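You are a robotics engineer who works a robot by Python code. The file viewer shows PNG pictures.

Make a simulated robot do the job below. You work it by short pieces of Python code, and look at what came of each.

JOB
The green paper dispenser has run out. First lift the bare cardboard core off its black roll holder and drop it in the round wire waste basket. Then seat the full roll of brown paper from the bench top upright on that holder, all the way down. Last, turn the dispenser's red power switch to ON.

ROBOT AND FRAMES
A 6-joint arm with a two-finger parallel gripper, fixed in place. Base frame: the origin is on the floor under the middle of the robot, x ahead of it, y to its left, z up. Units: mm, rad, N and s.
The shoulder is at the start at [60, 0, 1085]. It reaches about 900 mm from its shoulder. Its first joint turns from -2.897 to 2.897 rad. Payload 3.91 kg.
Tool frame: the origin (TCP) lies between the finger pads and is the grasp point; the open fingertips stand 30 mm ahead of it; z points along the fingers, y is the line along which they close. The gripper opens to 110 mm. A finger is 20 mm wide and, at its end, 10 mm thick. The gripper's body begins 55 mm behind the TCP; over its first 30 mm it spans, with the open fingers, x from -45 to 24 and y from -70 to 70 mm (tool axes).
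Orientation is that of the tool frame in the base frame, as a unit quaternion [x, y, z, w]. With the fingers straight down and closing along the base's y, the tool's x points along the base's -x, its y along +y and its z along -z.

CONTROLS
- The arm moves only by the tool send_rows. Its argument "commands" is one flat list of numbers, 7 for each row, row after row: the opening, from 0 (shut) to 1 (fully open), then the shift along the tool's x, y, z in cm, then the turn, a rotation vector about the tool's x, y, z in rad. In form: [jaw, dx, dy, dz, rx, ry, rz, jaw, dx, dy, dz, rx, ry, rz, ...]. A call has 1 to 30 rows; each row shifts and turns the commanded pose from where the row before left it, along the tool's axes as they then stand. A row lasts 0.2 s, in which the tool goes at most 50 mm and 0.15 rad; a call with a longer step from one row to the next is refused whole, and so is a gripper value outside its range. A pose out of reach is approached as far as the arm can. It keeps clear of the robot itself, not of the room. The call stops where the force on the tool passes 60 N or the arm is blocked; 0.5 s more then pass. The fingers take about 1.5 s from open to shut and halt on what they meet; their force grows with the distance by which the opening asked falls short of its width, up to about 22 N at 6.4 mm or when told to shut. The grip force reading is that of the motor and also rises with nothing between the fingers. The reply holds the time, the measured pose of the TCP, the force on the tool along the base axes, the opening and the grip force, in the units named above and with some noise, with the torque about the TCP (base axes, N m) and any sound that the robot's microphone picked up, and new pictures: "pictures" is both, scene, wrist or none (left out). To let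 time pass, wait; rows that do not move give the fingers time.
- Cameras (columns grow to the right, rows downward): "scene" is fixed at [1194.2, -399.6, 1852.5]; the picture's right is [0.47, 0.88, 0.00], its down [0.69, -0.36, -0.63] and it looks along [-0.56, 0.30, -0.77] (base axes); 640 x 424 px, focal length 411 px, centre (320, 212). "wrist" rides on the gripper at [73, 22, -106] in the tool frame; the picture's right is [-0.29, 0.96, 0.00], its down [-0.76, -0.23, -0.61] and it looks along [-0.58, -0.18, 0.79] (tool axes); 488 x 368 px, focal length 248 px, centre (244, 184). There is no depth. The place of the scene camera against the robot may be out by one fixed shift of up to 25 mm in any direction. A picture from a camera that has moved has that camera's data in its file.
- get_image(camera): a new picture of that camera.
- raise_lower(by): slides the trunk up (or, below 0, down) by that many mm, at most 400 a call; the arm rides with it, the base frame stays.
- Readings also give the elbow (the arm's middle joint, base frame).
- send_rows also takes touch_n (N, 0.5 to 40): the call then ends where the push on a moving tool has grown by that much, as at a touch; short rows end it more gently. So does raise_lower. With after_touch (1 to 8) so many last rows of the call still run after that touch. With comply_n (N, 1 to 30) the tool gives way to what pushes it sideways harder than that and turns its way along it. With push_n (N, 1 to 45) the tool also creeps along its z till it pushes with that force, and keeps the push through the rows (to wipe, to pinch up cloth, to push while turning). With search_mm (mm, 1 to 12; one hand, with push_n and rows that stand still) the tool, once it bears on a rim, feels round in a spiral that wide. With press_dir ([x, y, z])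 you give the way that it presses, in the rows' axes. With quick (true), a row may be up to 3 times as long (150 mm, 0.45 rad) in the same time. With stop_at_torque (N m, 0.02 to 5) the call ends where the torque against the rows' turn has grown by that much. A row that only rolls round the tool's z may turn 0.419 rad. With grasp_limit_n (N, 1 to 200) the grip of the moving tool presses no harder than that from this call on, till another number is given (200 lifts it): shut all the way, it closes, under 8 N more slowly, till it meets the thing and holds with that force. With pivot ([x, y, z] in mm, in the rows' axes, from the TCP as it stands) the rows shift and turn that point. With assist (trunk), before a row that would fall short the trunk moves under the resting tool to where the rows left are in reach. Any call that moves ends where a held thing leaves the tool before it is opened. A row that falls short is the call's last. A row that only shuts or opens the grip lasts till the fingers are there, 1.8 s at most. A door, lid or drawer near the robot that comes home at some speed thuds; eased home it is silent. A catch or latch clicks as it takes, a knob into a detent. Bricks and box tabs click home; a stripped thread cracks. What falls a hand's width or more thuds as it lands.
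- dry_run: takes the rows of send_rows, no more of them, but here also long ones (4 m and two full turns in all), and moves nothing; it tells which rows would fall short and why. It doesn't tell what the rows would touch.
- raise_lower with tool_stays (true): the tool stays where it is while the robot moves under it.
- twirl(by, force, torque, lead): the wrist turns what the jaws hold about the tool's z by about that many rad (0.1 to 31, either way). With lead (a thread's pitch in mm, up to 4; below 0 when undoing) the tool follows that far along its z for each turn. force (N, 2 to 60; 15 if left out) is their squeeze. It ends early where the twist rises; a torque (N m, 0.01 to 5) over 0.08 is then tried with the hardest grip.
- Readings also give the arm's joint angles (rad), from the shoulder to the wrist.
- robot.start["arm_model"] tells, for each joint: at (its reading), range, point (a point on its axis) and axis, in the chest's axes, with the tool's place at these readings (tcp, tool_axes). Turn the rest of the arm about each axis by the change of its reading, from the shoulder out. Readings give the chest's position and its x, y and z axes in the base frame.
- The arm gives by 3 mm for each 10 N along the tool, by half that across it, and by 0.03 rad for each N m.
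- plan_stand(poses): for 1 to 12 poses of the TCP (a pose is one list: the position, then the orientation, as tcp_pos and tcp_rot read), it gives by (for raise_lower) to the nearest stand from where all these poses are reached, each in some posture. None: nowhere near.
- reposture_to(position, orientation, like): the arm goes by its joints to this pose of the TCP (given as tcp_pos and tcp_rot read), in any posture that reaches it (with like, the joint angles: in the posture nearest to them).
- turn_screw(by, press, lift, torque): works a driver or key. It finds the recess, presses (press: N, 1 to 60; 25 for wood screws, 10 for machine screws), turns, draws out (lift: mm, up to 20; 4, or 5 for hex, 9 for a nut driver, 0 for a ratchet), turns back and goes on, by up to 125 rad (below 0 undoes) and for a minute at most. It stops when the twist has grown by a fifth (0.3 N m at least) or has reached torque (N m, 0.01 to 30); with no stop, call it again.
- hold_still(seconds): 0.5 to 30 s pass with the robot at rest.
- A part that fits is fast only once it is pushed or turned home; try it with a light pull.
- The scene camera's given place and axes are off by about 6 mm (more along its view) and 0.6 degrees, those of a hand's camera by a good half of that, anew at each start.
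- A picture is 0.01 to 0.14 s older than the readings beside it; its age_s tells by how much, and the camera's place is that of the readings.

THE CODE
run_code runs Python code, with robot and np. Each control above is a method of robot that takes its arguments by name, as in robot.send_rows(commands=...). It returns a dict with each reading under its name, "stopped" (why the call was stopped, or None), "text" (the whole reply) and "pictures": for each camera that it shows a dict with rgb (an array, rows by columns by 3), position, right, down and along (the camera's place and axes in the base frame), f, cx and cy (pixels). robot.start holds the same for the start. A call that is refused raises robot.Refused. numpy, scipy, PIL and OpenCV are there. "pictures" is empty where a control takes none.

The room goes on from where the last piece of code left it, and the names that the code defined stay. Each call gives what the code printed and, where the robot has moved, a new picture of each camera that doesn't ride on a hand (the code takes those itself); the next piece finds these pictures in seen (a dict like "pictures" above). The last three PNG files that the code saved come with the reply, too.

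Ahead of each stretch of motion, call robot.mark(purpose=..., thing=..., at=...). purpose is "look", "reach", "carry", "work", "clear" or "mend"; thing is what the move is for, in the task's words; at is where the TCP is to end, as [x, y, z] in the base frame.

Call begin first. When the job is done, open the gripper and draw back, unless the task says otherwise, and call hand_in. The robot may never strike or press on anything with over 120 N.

Request:
begin()

```text
The code runs in /workdir/runs/start0.
t: 0.0
tcp_pos: [306.8, -107.9, 1296.7]
tcp_rot: [0.0, 1.0, -0.001, 0.0]
wrist_force: [0.4, -1.1, 0.1]
torque: [0.02, -0.03, 0.0]
width: 110.1
grip_force: 0.1
joint angles: [0.415, -0.091, 0.0, 1.405, 0.0, 1.827, -0.415]
elbow: [1.9, 26.0, 1446.6]
trunk travel left (down, up): [-525.0, 65.0]
chest position: [0.1, 0.1, 1085.2]
chest axes: [[1.0, 0.0002, 0.0], [-0.0002, 1.0, -0.0003], [0.0, 0.0003, 1.0]]
at 0 s; pictures: scene
```

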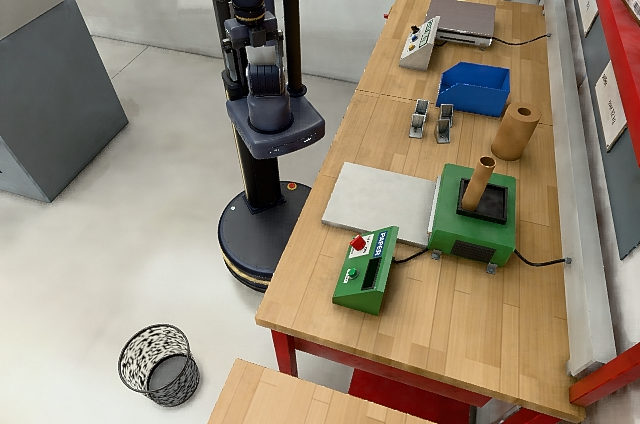

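```python
import numpy as np, cv2
from PIL import Image
print(robot.start.keys())
for k,v in robot.start.items():
    if k not in('pictures','text'): print(k,v)
s=robot.get_image(camera='scene'); w=robot.get_image(camera='wrist')
print(s.keys())
S0=s['pictures']['scene']; W0=w['pictures']['wrist']
for P in (S0,W0):
    print({k:v for k,v in P.items() if k!='rgb'})
def save(P,name,scale=2,box=None):
    im=Image.fromarray(np.array(P['rgb']).astype(np.uint8))
    if box: im=im.crop(box)
    im=im.resize((int(im.width*scale),int(im.height*scale)),Image.BICUBIC); im.save(name)
save(S0,'s.png',2.2); save(W0,'w.png',2.5); save(S0,'s2.png',5,(310,90,570,330))
```

```text
dict_keys(['stopped', 'text', 't', 'tcp_pos', 'tcp_rot', 'wrist_force', 'torque', 'width', 'grip_force', 'joint angles', 'elbow', 'trunk travel left (down, up)', 'chest position', 'chest axes', 'pictures', 'arm_model'])
stopped None
t 0.0
tcp_pos [306.8, -107.9, 1296.7]
tcp_rot [0.0, 1.0, -0.001, 0.0]
wrist_force [0.4, -1.1, 0.1]
torque [0.02, -0.03, 0.0]
width 110.1
grip_force 0.1
joint angles [0.415, -0.091, 0.0, 1.405, 0.0, 1.827, -0.415]
elbow [1.9, 26.0, 1446.6]
trunk travel left (down, up) [-525.0, 65.0]
chest position [0.1, 0.1, 1085.2]
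chest axes [[1.0, 0.0002, 0.0], [-0.0002, 1.0, -0.0003], [0.0, 0.0003, 1.0]]
arm_model {'at': [0.41556, -0.09163, 0.0, 1.40534, 0.0, 1.82788, -0.41574], 'range': [[-2.86234, 2.86234], [-1.46608, 2.05949], [0.0, 0.0], [0.03491, 2.6529], [-2.86234, 2.86234], [-2.00713, 2.00713], [-3.00197, 3.00197]], 'point': [[60.0, -0.3, -165.5], [60.0, -0.4, 0.2], [50.9, 3.6, 108.9], [2.2, 25.0, 359.9], [104.3, -20.0, 358.2], [306.5, -109.3, 416.2], [306.5, -109.3, 346.2]], 'axis': [[0.0, 0.0003, -1.0], [0.4037, 0.9149, 0.0003], [0.0, 0.0, 0.0], [0.4037, 0.9149, 0.0003], [0.8848, -0.3906, 0.254], [0.4038, 0.9149, 0.0003], [-0.0001, 0.0003, -1.0]], 'slides': [False, False, False, False, False, False, False], 'tcp': [306.5, -109.2, 211.2], 'tool_axes': [[-1.0, -0.0002, 0.0001], [-0.0002, 1.0, 0.0003], [-0.0001, 0.0003, -1.0]]}
dict_keys(['stopped', 'text', 'taken', 'pictures'])
{'position': array([1194.2, -399.6, 1852.5]), 'right': array([0.4667, 0.8844, 0.    ]), 'down': array([ 0.685 , -0.3615, -0.6325]), 'along': array([-0.5594,  0.2952, -0.7745]), 'f': 410.8, 'cx': 320.0, 'cy': 212.0, 'age_s': 0.081}
{'position': array([ 234.4,  -86. , 1401.9]), 'right': array([0.2905, 0.9569, 0.0014]), 'down': array([ 0.7592, -0.2313,  0.6083]), 'along': array([ 0.5824, -0.1756, -0.7937]), 'f': 247.9, 'cx': 244.0, 'cy': 184.0, 'age_s': 0.083}
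at 0 s; pictures: s.png, w.png, s2.png
```

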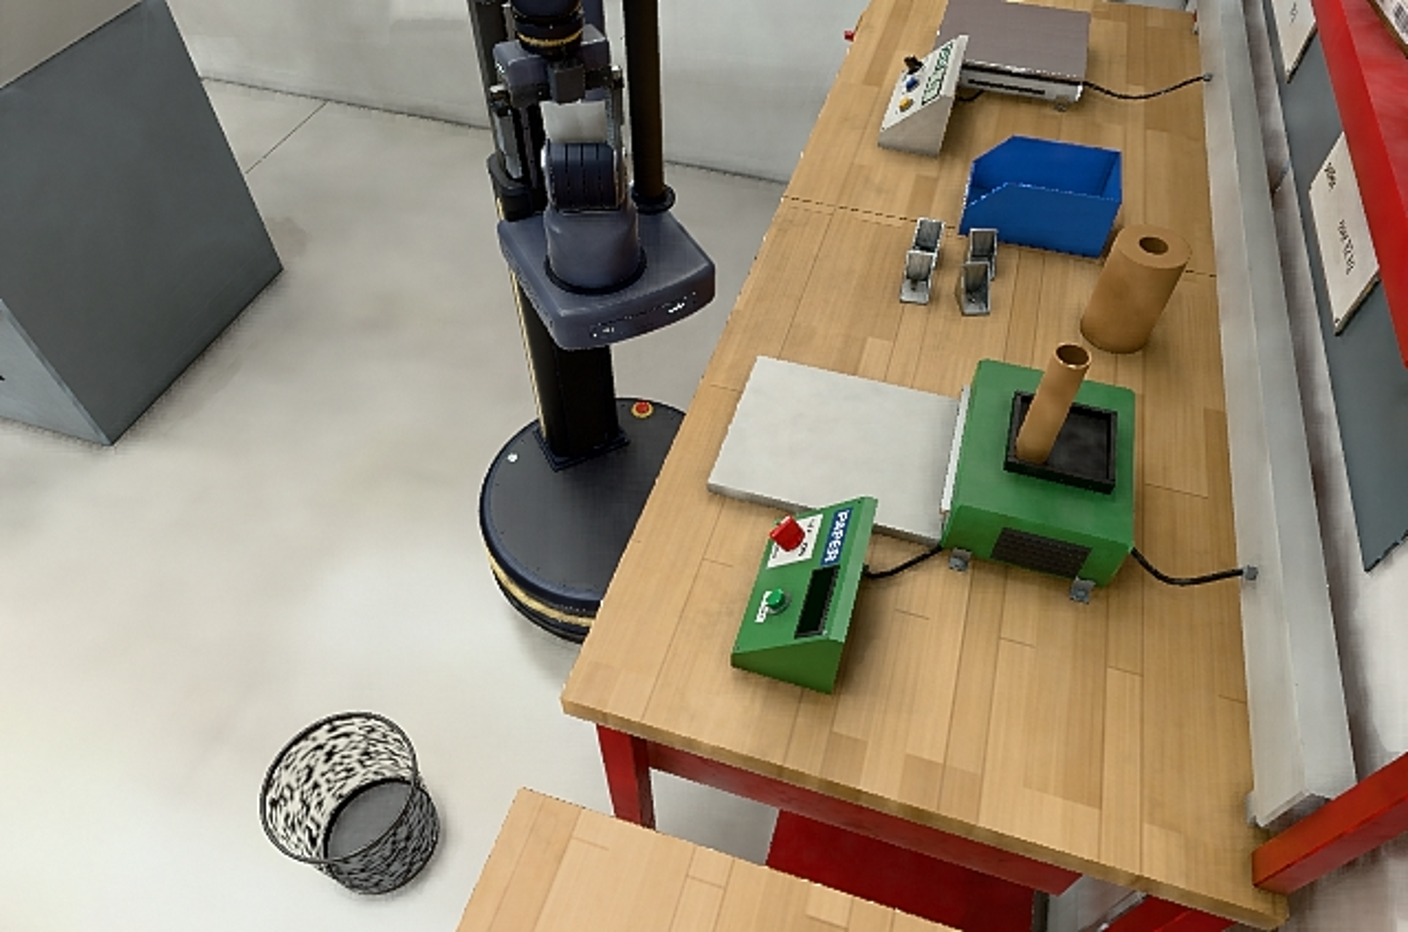

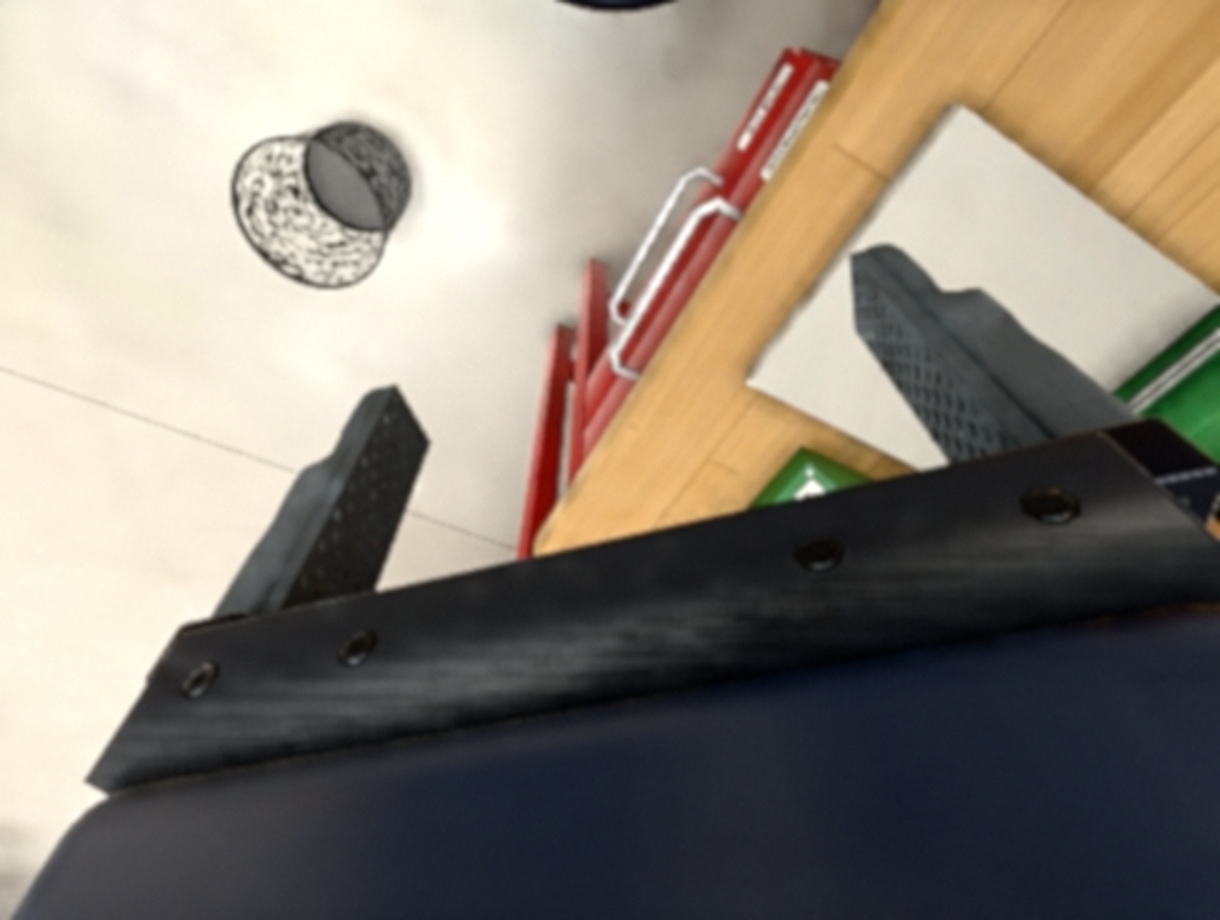

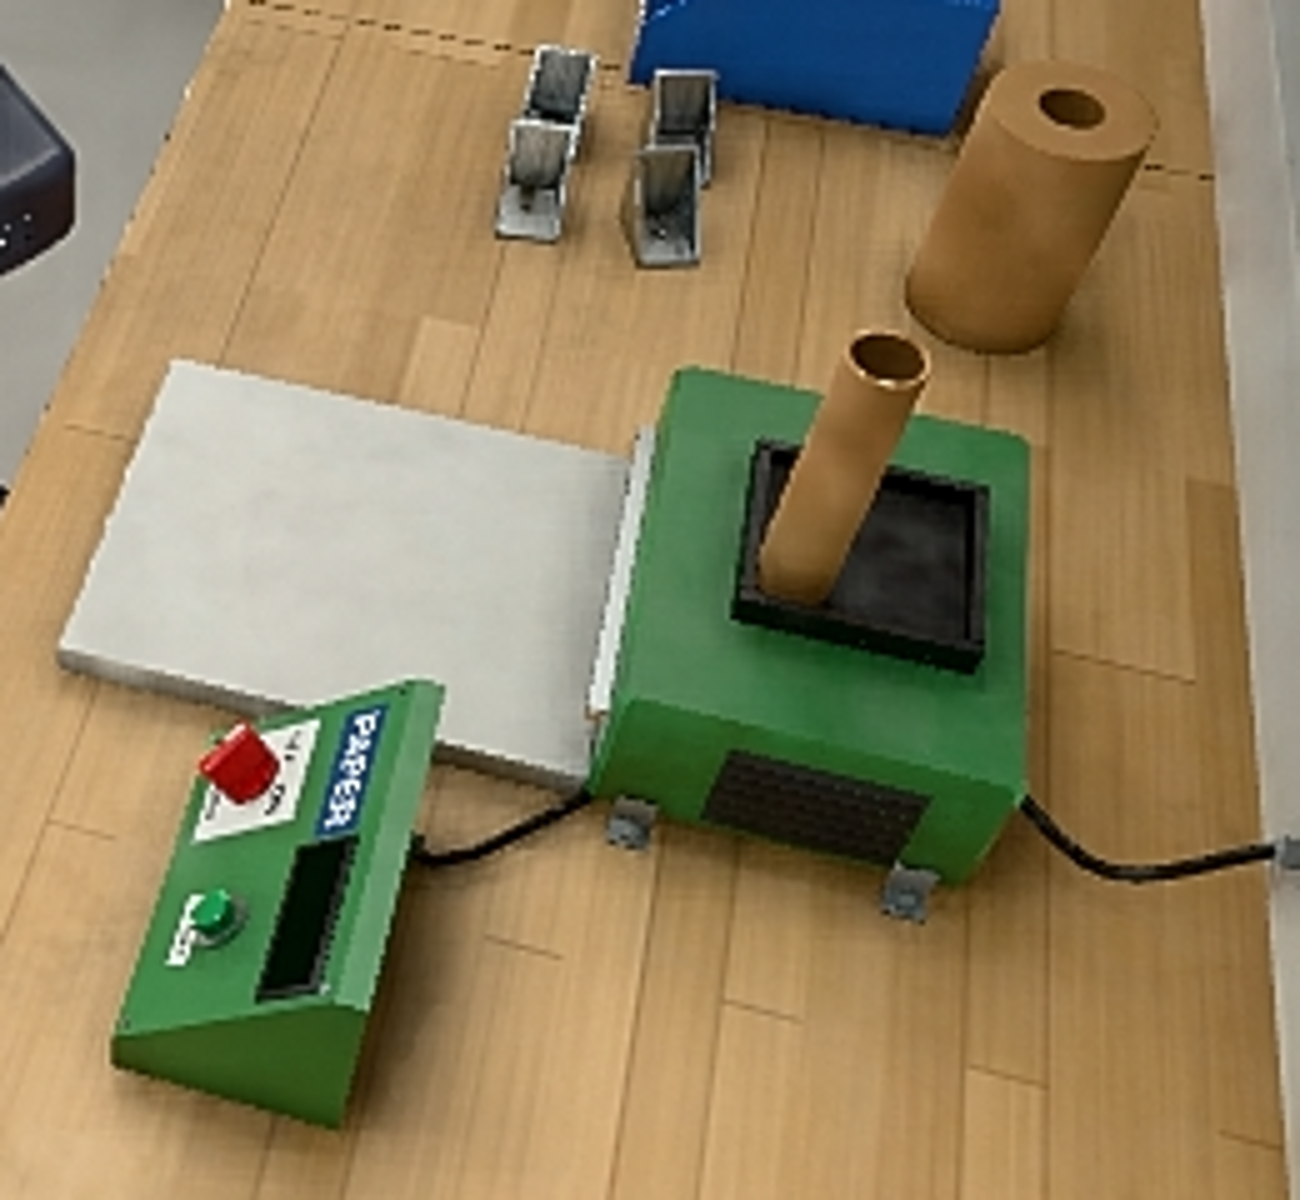

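```python
from scipy.spatial.transform import Rotation as Rot
def ray(P,u,v):
    d=np.array(P['along'])+np.array(P['right'])*(u-P['cx'])/P['f']+np.array(P['down'])*(v-P['cy'])/P['f']
    return np.array(P['position'],float), d/np.linalg.norm(d)
def tri(*obs):
    A=np.zeros((3,3));b=np.zeros(3);R=[]
    for P,u,v in obs:
        o,d=ray(P,u,v);M=np.eye(3)-np.outer(d,d);A+=M;b+=M@o;R.append((o,M))
    x=np.linalg.solve(A,b)
    return x.round(1),[round(float(np.linalg.norm(M@(x-o))),1) for o,M in R]
def onz(P,u,v,z):
    o,d=ray(P,u,v);return o+d*(z-o[2])/d[2]
def proj(P,X):
    d=np.array(X,float)-P['position']; z=d@P['along']
    return np.array([P['cx']+P['f']*(d@P['right'])/z,P['cy']+P['f']*(d@P['down'])/z])
def avg(cam,n=8):
    Ps=[robot.get_image(camera=cam)['pictures'][cam] for i in range(n)]
    P=dict(Ps[-1]);P['rgb']=np.mean([np.array(p['rgb'],float) for p in Ps],0)
    P['position']=np.mean([p['position'] for p in Ps],0)
    return P
S0=avg('scene');W0=avg('wrist',4)
np.set_printoptions(suppress=True,precision=2)
print(tri((S0,757/2.2,356/2.2),(W0,954/2.5,103/2.5)))
print(tri((S0,708/2.2,484/2.2),(W0,748/2.5,383/2.5)))
print(tri((S0,562/2.2,700/2.2),(W0,535/2.5,548/2.5)))
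print('basket bottom',tri((S0,381/2.2,836/2.2),(W0,357/2.5,177/2.5)))
print('basket top',tri((S0,339/2.2,787/2.2),(W0,311/2.5,211/2.5)))
from PIL import ImageDraw
def grid(P,name,box,scale,step=10,pts=None,gamma=1.0):
    a=np.clip(np.array(P['rgb'],float),0,255)
    a=255*(a/255)**gamma
    im=Image.fromarray(a.astype(np.uint8)).crop(box)
    im=im.resize((int(im.width*scale),int(im.height*scale)),Image.BICUBIC)
    d=ImageDraw.Draw(im)
    for u in range((box[0]//step+1)*step,box[2],step):
        x=(u-box[0]+0.5)*scale; d.line([(x,0),(x,8)],fill=(255,255,0)); d.text((x+2,8),str(u),fill=(255,0,255))
        for v in range((box[1]//step+1)*step,box[3],step):
            y=(v-box[1]+.5)*scale; d.point([(x,y),(x+1,y),(x,y+1),(x+1,y+1)],fill=(0,255,255))
    for v in range((box[1]//step+1)*step,box[3],step):
        y=(v-box[1]+.5)*scale; d.line([(0,y),(8,y)],fill=(255,255,0)); d.text((10,y-4),str(v),fill=(255,0,255))
    if pts is not None:
        for p in pts:
            x=(p[0]-box[0]+.5)*scale;y=(p[1]-box[1]+.5)*scale
            d.ellipse([x-1.5,y-1.5,x+1.5,y+1.5],fill=(255,0,0))
    im.save(name)
grid(S0,'a.png',(440,90,560,240),8,gamma=0.8)
grid(S0,'b.png',(325,215,410,320),11)
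grid(S0,'c.png',(105,310,215,415),9)
```

```text
(array([365.6, 124.9, 913.6]), [2.0, 2.0])
(array([544.9, -49.8, 913.2]), [1.1, 1.1])
(array([ 721. , -330.8,  875.4]), [3.6, 3.6])
basket bottom (array([ 388.1, -701.4,  -20.3]), [4.4, 4.4])
basket top (array([ 384.9, -700.1,  243.1]), [6.7, 6.7])
at 0 s; pictures: a.png, b.png, c.png
```

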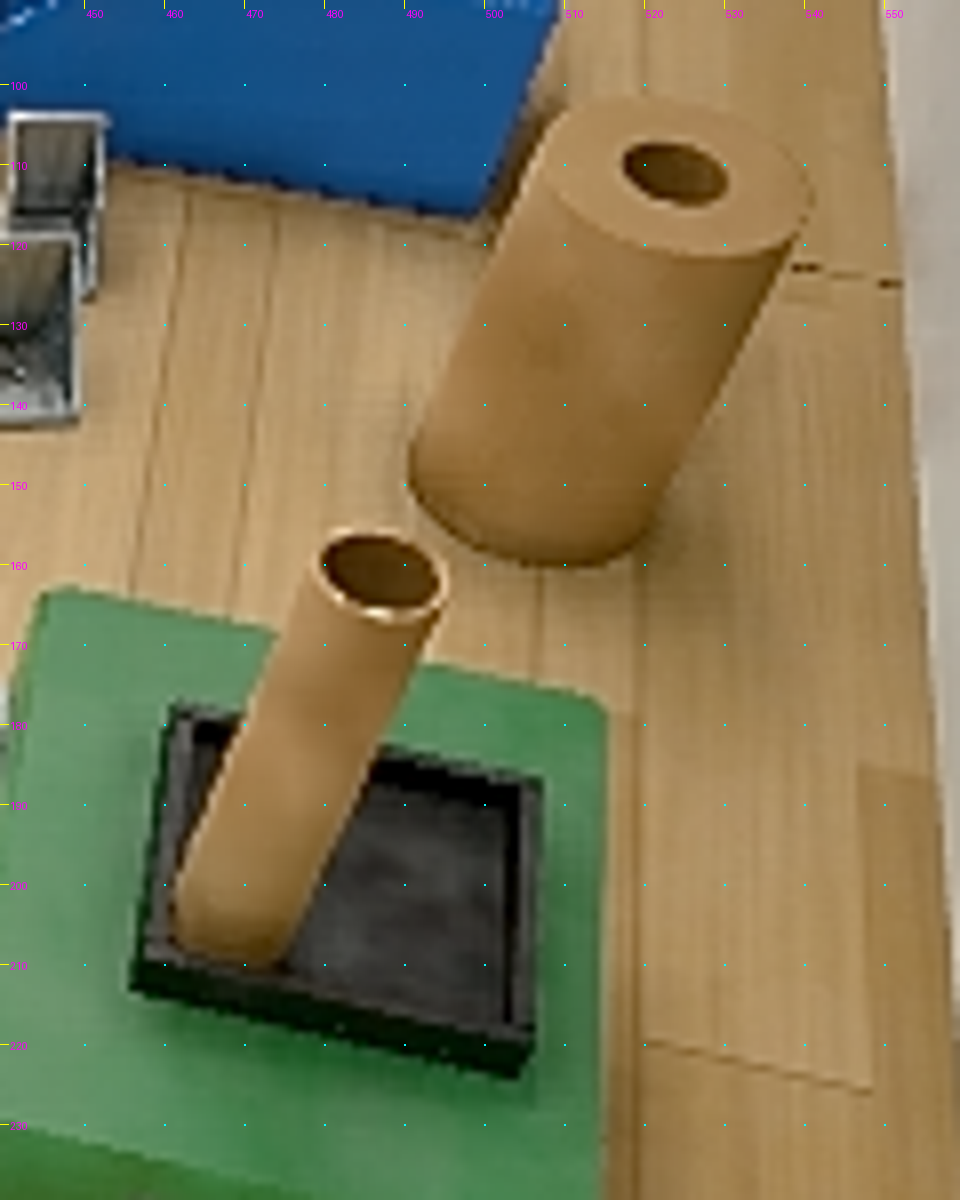

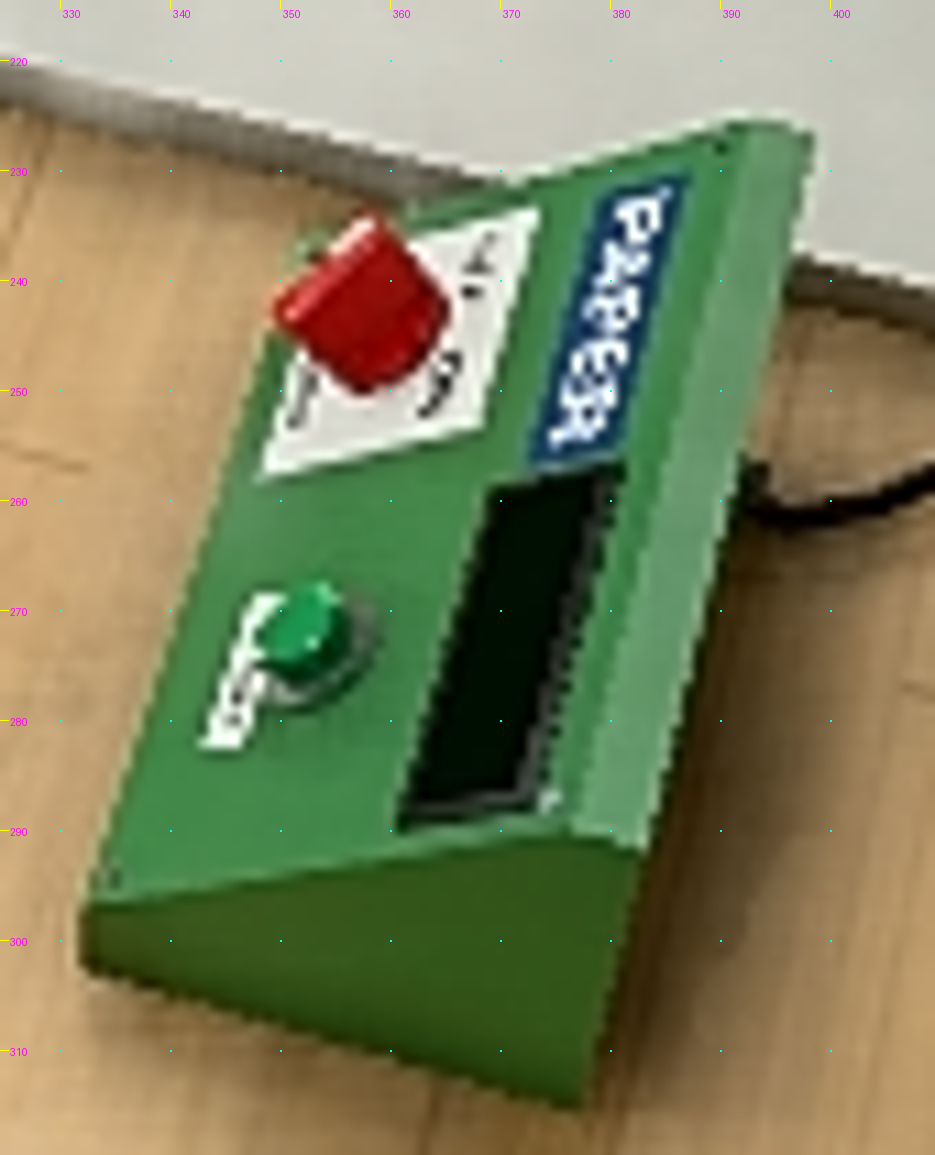

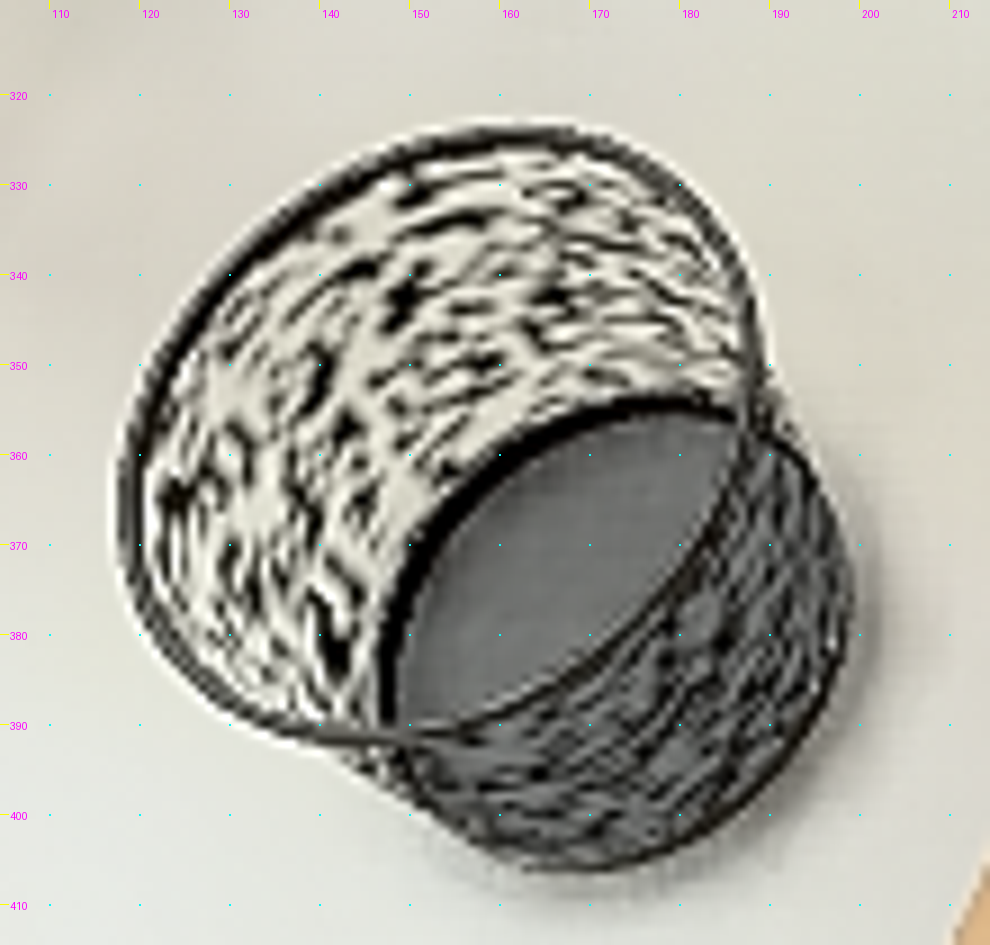

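```python
from scipy.optimize import least_squares
zb=895
def vert(P,bot,top,z0):
    B=onz(P,*bot,z0)
    r=least_squares(lambda h:proj(P,B+[0,0,h[0]])-top,[100]);return B,r.x,r.fun
print('roll',vert(S0,(506,150.3),(523.8,111.3),zb))
for p in [(506.5,109),(541,114)]: print(onz(S0,*p,zb+165))
print('bench edge',onz(S0,255.5,318,zb),onz(S0,356,89,zb),onz(S0,584,410,zb))
# dispenser corner
def c2(x,y): return (310+x/5-.5,90+y/5-.5)
print('disp corner',vert(S0,c2(965,885),c2(1025,790),zb),vert(S0,c2(592,795),c2(632,700),zb))
for z in (1000,1010,1020,1030):
    print(z,[onz(S0,*p,z).round(0) for p in [(460.5,177.5),(507.3,186.5),(506,220),(456,210)]])
print('core',vert(S0,(468.5,205.5),(487,160.8),1010))
print('knob',onz(S0,354,239,970),onz(S0,359,244,950))
print('ctrl',vert(S0,(377,315),(383,291.5),zb),vert(S0,(332,302.5),(332,297),zb))
print('basket',[onz(S0,*p,265).round(0) for p in [(119,365),(161,324.5),(188,352),(147,391.5)]])
```

```text
roll (array([558.72, 657.14, 895.  ]), array([161.9]), array([0.38, 0.18]))
[ 526.05  613.49 1060.  ]
[ 594.7   689.78 1060.  ]
bench edge [ 728.65 -335.21  895.  ] [ 10.09 387.42 895.  ] [1256.9  211.9  895. ]
disp corner (array([902.86, 314.43, 895.  ]), array([90.44]), array([0.24, 0.16])) (array([760.86, 171.39, 895.  ]), array([90.46]), array([-1.01, -0.36]))
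1000 [array([ 654.,  343., 1000.]), array([ 743.,  436., 1000.]), array([ 832.,  346., 1000.]), array([ 743.,  252., 1000.])]
1010 [array([ 660.,  334., 1010.]), array([ 748.,  426., 1010.]), array([ 836.,  338., 1010.]), array([ 748.,  244., 1010.])]
1020 [array([ 666.,  325., 1020.]), array([ 754.,  417., 1020.]), array([ 840.,  329., 1020.]), array([ 754.,  237., 1020.])]
1030 [array([ 673.,  316., 1030.]), array([ 759.,  407., 1030.]), array([ 844.,  320., 1030.]), array([ 759.,  229., 1030.])]
core (array([ 751.7 ,  284.35, 1010.  ]), array([163.33]), array([0.77, 0.33]))
knob [679.72 -26.91 970.  ] [688.34 -15.05 950.  ]
ctrl (array([862.86, -63.76, 895.  ]), array([121.83]), array([-0.22, -0.06])) (array([ 780.48, -146.67,  895.  ]), array([29.58]), array([0.27, 0.01]))
basket [array([ 357., -827.,  265.]), array([ 269., -644.,  265.]), array([ 431., -579.,  265.]), array([ 504., -755.,  265.])]
at 0 s; pictures: none, as the robot has not moved
```

```python
AM=robot.start['arm_model']
def fk(q,trunk=1085.2):
    R=np.array(AM['tool_axes']).T; p=np.array(AM['tcp'],float)
    pts={}
    for i in range(6,-1,-1):
        a=np.array(AM['axis'][i],float)
        if np.linalg.norm(a)==0: continue
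        Q=Rot.from_rotvec(a/np.linalg.norm(a)*(q[i]-AM['at'][i])).as_matrix(); c=np.array(AM['point'][i])
        p=Q@(p-c)+c; R=Q@R
    return p+[0,0,trunk],R
idx=[0,1,3,4,5,6]
def ik(p,R,q0,trunk=1085.2):
    def full(x):
        q=np.zeros(7);q[idx]=x;return q
    def f(x):
        pp,RR=fk(full(x),trunk)
        return np.r_[pp-p,200*Rot.from_matrix(RR@R.T).as_rotvec(),0.05*(x-np.array(q0)[idx])]
    lo=np.array(AM['range'])[idx,0];hi=np.array(AM['range'])[idx,1]
    r=least_squares(f,np.clip(np.array(q0)[idx],lo+1e-3,hi-1e-3),bounds=(lo,hi))
    return full(r.x),float(np.linalg.norm(r.fun[:6]))
def ori(az,tilt,roll=0):
    az,tilt,roll=np.radians([az,tilt,roll])
    h=np.array([np.cos(az),np.sin(az),0]);Z=np.array([0,0,1.])
    z=h*np.cos(tilt)-Z*np.sin(tilt); x=-h*np.sin(tilt)-Z*np.cos(tilt); y=np.cross(z,x)
    return np.c_[x,y,z]@Rot.from_rotvec([0,0,roll]).as_matrix()
def azof(p): return np.degrees(np.arctan2(p[1],p[0]-60))
st=dict(robot.start)
def pose(r=None):
    r=r or st
    return np.array(r['tcp_pos'],float),Rot.from_quat(r['tcp_rot']).as_matrix()
p0,R0=pose()
camp=R0.T@(W0['position']-p0); camR=R0.T@np.c_[W0['right'],W0['down'],W0['along']]
def wcam(p,R):
    M=R@camR
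    return dict(position=p+R@camp,right=M[:,0],down=M[:,1],along=M[:,2],f=247.9,cx=244,cy=184)
q0=st['joint angles']
for name,p,t in [('core',[742,298,1125],35),('core up',[742,298,1290],35),('roll',[550,645,1020],30),('roll up',[550,645,1140],30),('tray',[730,338,1115],30),('tray up',[730,338,1145],30)]:
    q,e=ik(np.array(p,float),ori(azof(p),t),q0);print(name,q,round(e,1))
T={'coretop':[742,298,1155],'tray0':[654,343,1000],'tray1':[743,436,1000],'tray2':[832,346,1000],'tray3':[743,252,1000],'rolltop':[559,657,1057],'rollbot':[559,657,895],'knob':[685,-20,960]}
for p,az,t in [([470,80,1260],15,60),([520,130,1240],18,55),([560,180,1240],22,55),([600,220,1230],23,50),([640,250,1200],23.5,35)]:
    C=wcam(np.array(p,float),ori(az,t));print(p,t,{k:proj(C,v).round(0).tolist() for k,v in T.items()})
print('bin',onz(S0,499,116.5,zb),onz(S0,436,106,zb),'brackets',onz(S0,449,142,zb),onz(S0,421,138,zb),'table2',onz(S0,237,358,zb),onz(S0,237,358,750))
```

```text
core [-0.41  0.86  0.    0.94 -0.    0.39  0.  ] 0.0
core up [-0.41  0.81  0.    0.53 -0.    0.85  0.  ] 0.0
roll [-0.92  1.17  0.    0.72 -0.    0.21  0.  ] 0.0
roll up [-0.92  1.04  0.    0.59 -0.    0.46  0.  ] 0.0
tray [-0.47  0.87  0.    0.99 -0.    0.23  0.  ] 0.0
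tray up [-0.47  0.84  0.    0.95 -0.    0.3   0.  ] 0.0
[470, 80, 1260] 60 {'coretop': [357.0, 173.0], 'tray0': [375.0, 65.0], 'tray1': [397.0, 97.0], 'tray2': [339.0, 129.0], 'tray3': [309.0, 107.0], 'rolltop': [651.0, 12.0], 'rollbot': [569.0, -53.0], 'knob': [162.0, 85.0]}
[520, 130, 1240] 55 {'coretop': [331.0, 163.0], 'tray0': [354.0, 37.0], 'tray1': [378.0, 77.0], 'tray2': [314.0, 111.0], 'tray3': [281.0, 86.0], 'rolltop': [660.0, -17.0], 'rollbot': [577.0, -97.0], 'knob': [100.0, 51.0]}
[560, 180, 1240] 55 {'coretop': [298.0, 159.0], 'tray0': [325.0, 20.0], 'tray1': [351.0, 70.0], 'tray2': [286.0, 106.0], 'tray3': [247.0, 73.0], 'rolltop': [634.0, -22.0], 'rollbot': [552.0, -104.0], 'knob': [27.0, 17.0]}
[600, 220, 1230] 50 {'coretop': [275.0, 144.0], 'tray0': [307.0, -31.0], 'tray1': [340.0, 38.0], 'tray2': [266.0, 81.0], 'tray3': [216.0, 40.0], 'rolltop': [682.0, -82.0], 'rollbot': [590.0, -190.0], 'knob': [-88.0, -45.0]}
[640, 250, 1200] 35 {'coretop': [255.0, 126.0], 'tray0': [300.0, -155.0], 'tray1': [340.0, -36.0], 'tray2': [243.0, 25.0], 'tray3': [167.0, -30.0], 'rolltop': [884.0, -238.0], 'rollbot': [831.0, -529.0], 'knob': [-517.0, -219.0]}
bin [407.88 767.18 895.  ] [247.55 600.06 895.  ] brackets [433.67 511.65 895.  ] [370.8  437.87 895.  ] table2 [ 801.11 -411.07  895.  ] [ 741.59 -412.8   750.  ]
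at 0 s; pictures: none, as the robot has not moved
```

```python
from scipy.interpolate import CubicSpline, PchipInterpolator
from scipy.spatial.transform import Slerp
def plan(way,jaw0,v=40.,w=0.12,start=None,ramp=2.0):
    """way: list of (p,R,jaw). Smooth path through the waypoints -> list of poses, one per row"""
    p,R=start if start is not None else pose()
    Ps=[p]+[np.array(a[0],float) for a in way];Rs=[R]+[a[1] for a in way];Js=[jaw0]+[a[2] for a in way]
    s=[0]
    for i in range(1,len(Ps)):
        s.append(s[-1]+max(np.linalg.norm(Ps[i]-Ps[i-1])/v,Rot.from_matrix(Rs[i-1].T@Rs[i]).magnitude()/w,1e-3))
    s=np.array(s);fp=PchipInterpolator(s,np.array(Ps)) if len(s)>2 else (lambda t:Ps[0]+(Ps[1]-Ps[0])*t/s[1])
    sl=Slerp(s,Rot.from_matrix(Rs))
    n=int(np.ceil(s[-1]+ramp))
    while True:
        k=np.arange(n);wt=np.minimum(1,np.minimum((k+1)/(ramp+1),(n-k)/(ramp+1)))
        t=np.minimum(np.cumsum(wt)/wt.sum()*s[-1],s[-1])
        out=[(np.array(fp(x)),sl(x).as_matrix(),float(np.interp(x,s,Js))) for x in t]
        pp=np.array([p]+[o[0] for o in out])
        if np.linalg.norm(np.diff(pp,axis=0),axis=1).max()<49: break
        n+=1
    return (p,R),out
def rows(pl):
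    (p,R),out=pl;c=[]
    for P,Q,j in out:
        c+= [j]+list(R.T@(P-p)/10)+list(Rot.from_matrix(R.T@Q).as_rotvec());p,R=P,Q
    return [float(x) for x in c]
jaw=1.0
def show(r):
    p,R=pose(r);z=R[:,2]
    print('t',r['t'],'stopped',r['stopped'],'p',p,'az %.1f tilt %.1f'%(np.degrees(np.arctan2(z[1],z[0])),-np.degrees(np.arcsin(z[2]))),'y_z %.3f'%R[2,1],'F',r['wrist_force'],'T',r['torque'],'w',r['width'],'g',r['grip_force'],'q',r['joint angles'],'chest',r['chest position'][2])
    for l in r['text'].split('\n'):
        if any(k in l.lower() for k in('sound','short','heard','thud','click')): print('  >>',l)
def send(c,**k):
    global st,jaw
    r=robot.send_rows(commands=c,**k);st=r;jaw=c[-7];show(r);return r
def go(way,v=40.,w=0.12,ramp=2.0,start=None,**k):
    c=rows(plan(way,jaw,v,w,start,ramp));print(len(c)//7,'rows');return send(c,**k)
def dry(way,v=40.,w=0.12,start=None):
    c=rows(plan(way,jaw,v,w,start));print(len(c)//7,'rows',robot.dry_run(commands=c)['text'])
way=[([520,130,1250],ori(17,57),1.0)]
dry(way)
robot.mark(purpose='reach',thing='bare cardboard core',at=[520,130,1250])
r=go(way)
W1=avg('wrist',5);S1=avg('scene',5)
grid(W1,'a.png',(0,0,488,260),2.8,step=20);grid(W1,'b.png',(250,0,420,190),7,gamma=0.7)
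```

```text
11 rows every row is in reach
11 rows
t 3.2 stopped None p [ 521.3  126.6 1251.2] az 16.9 tilt 56.9 y_z 0.001 F [0.1, -0.2, -1.4] T [0.06, 0.04, 0.01] w 110.1 g 0.0 q [-0.26, 0.162, 0.0, 1.396, 0.024, 1.005, -0.042] chest 1085.2
at 3 s; pictures: scene, a.png, b.png
```

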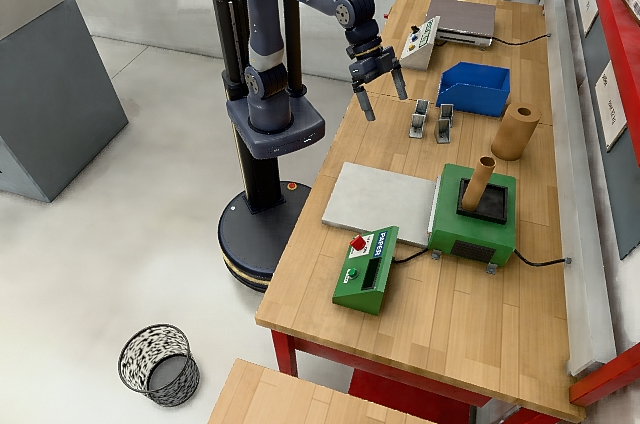

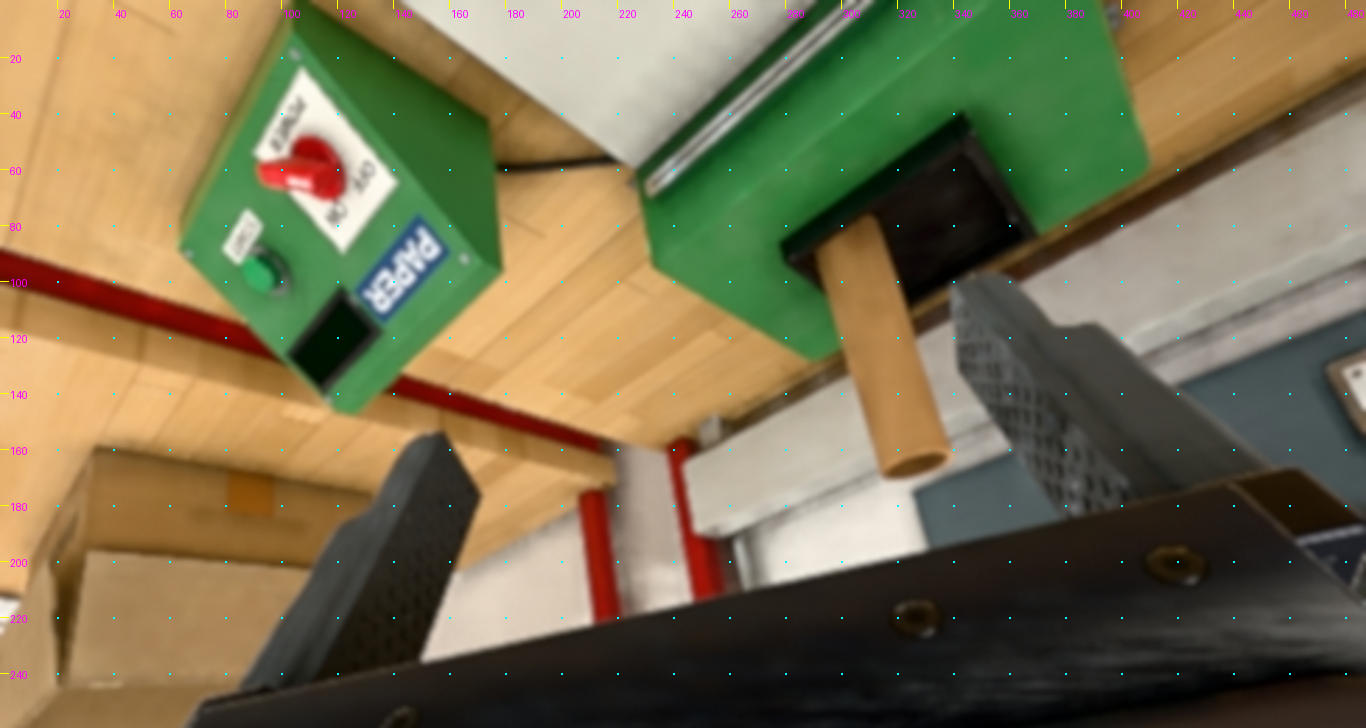

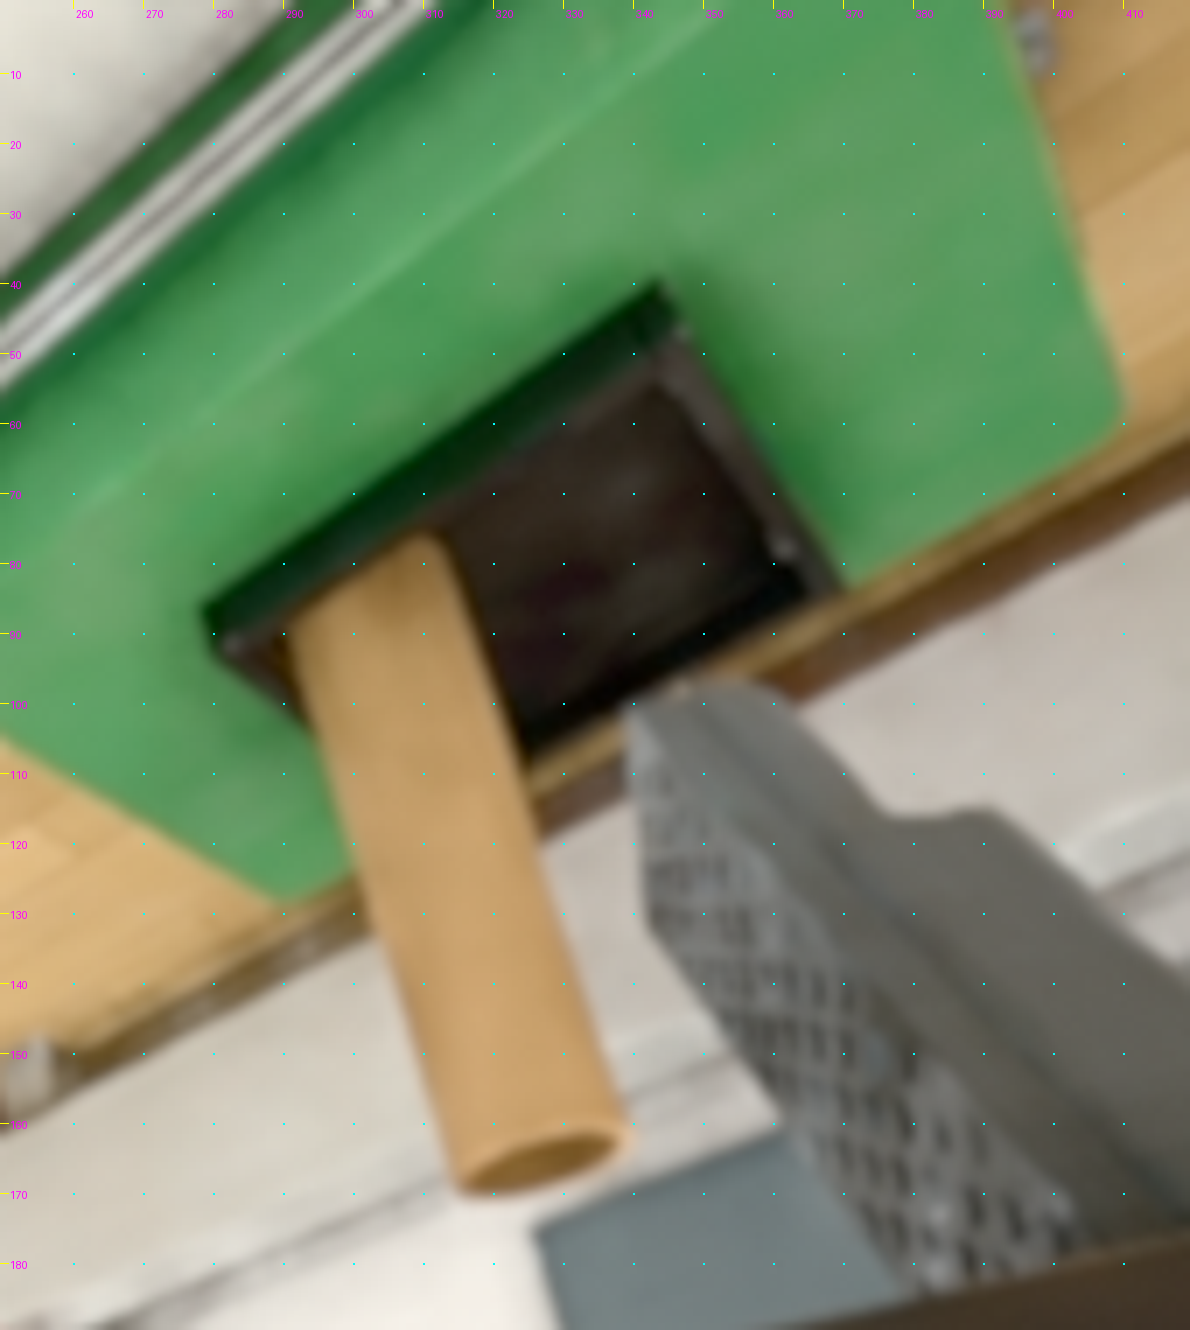

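```python
grid(W1,'a.png',(55,0,190,155),8)
grid(S1,'b.png',(335,35,425,130),11)
grid(S1,'c.png',(420,150,530,280),9,gamma=0.6)
p1,R1=pose()
for sy in(-1,1):
    print(proj(S1,p1+R1@[0,sy*60,30])-.5)
```

```text
[369.72 122.38]
[401.   101.05]
at 3 s; pictures: a.png, b.png, c.png
```

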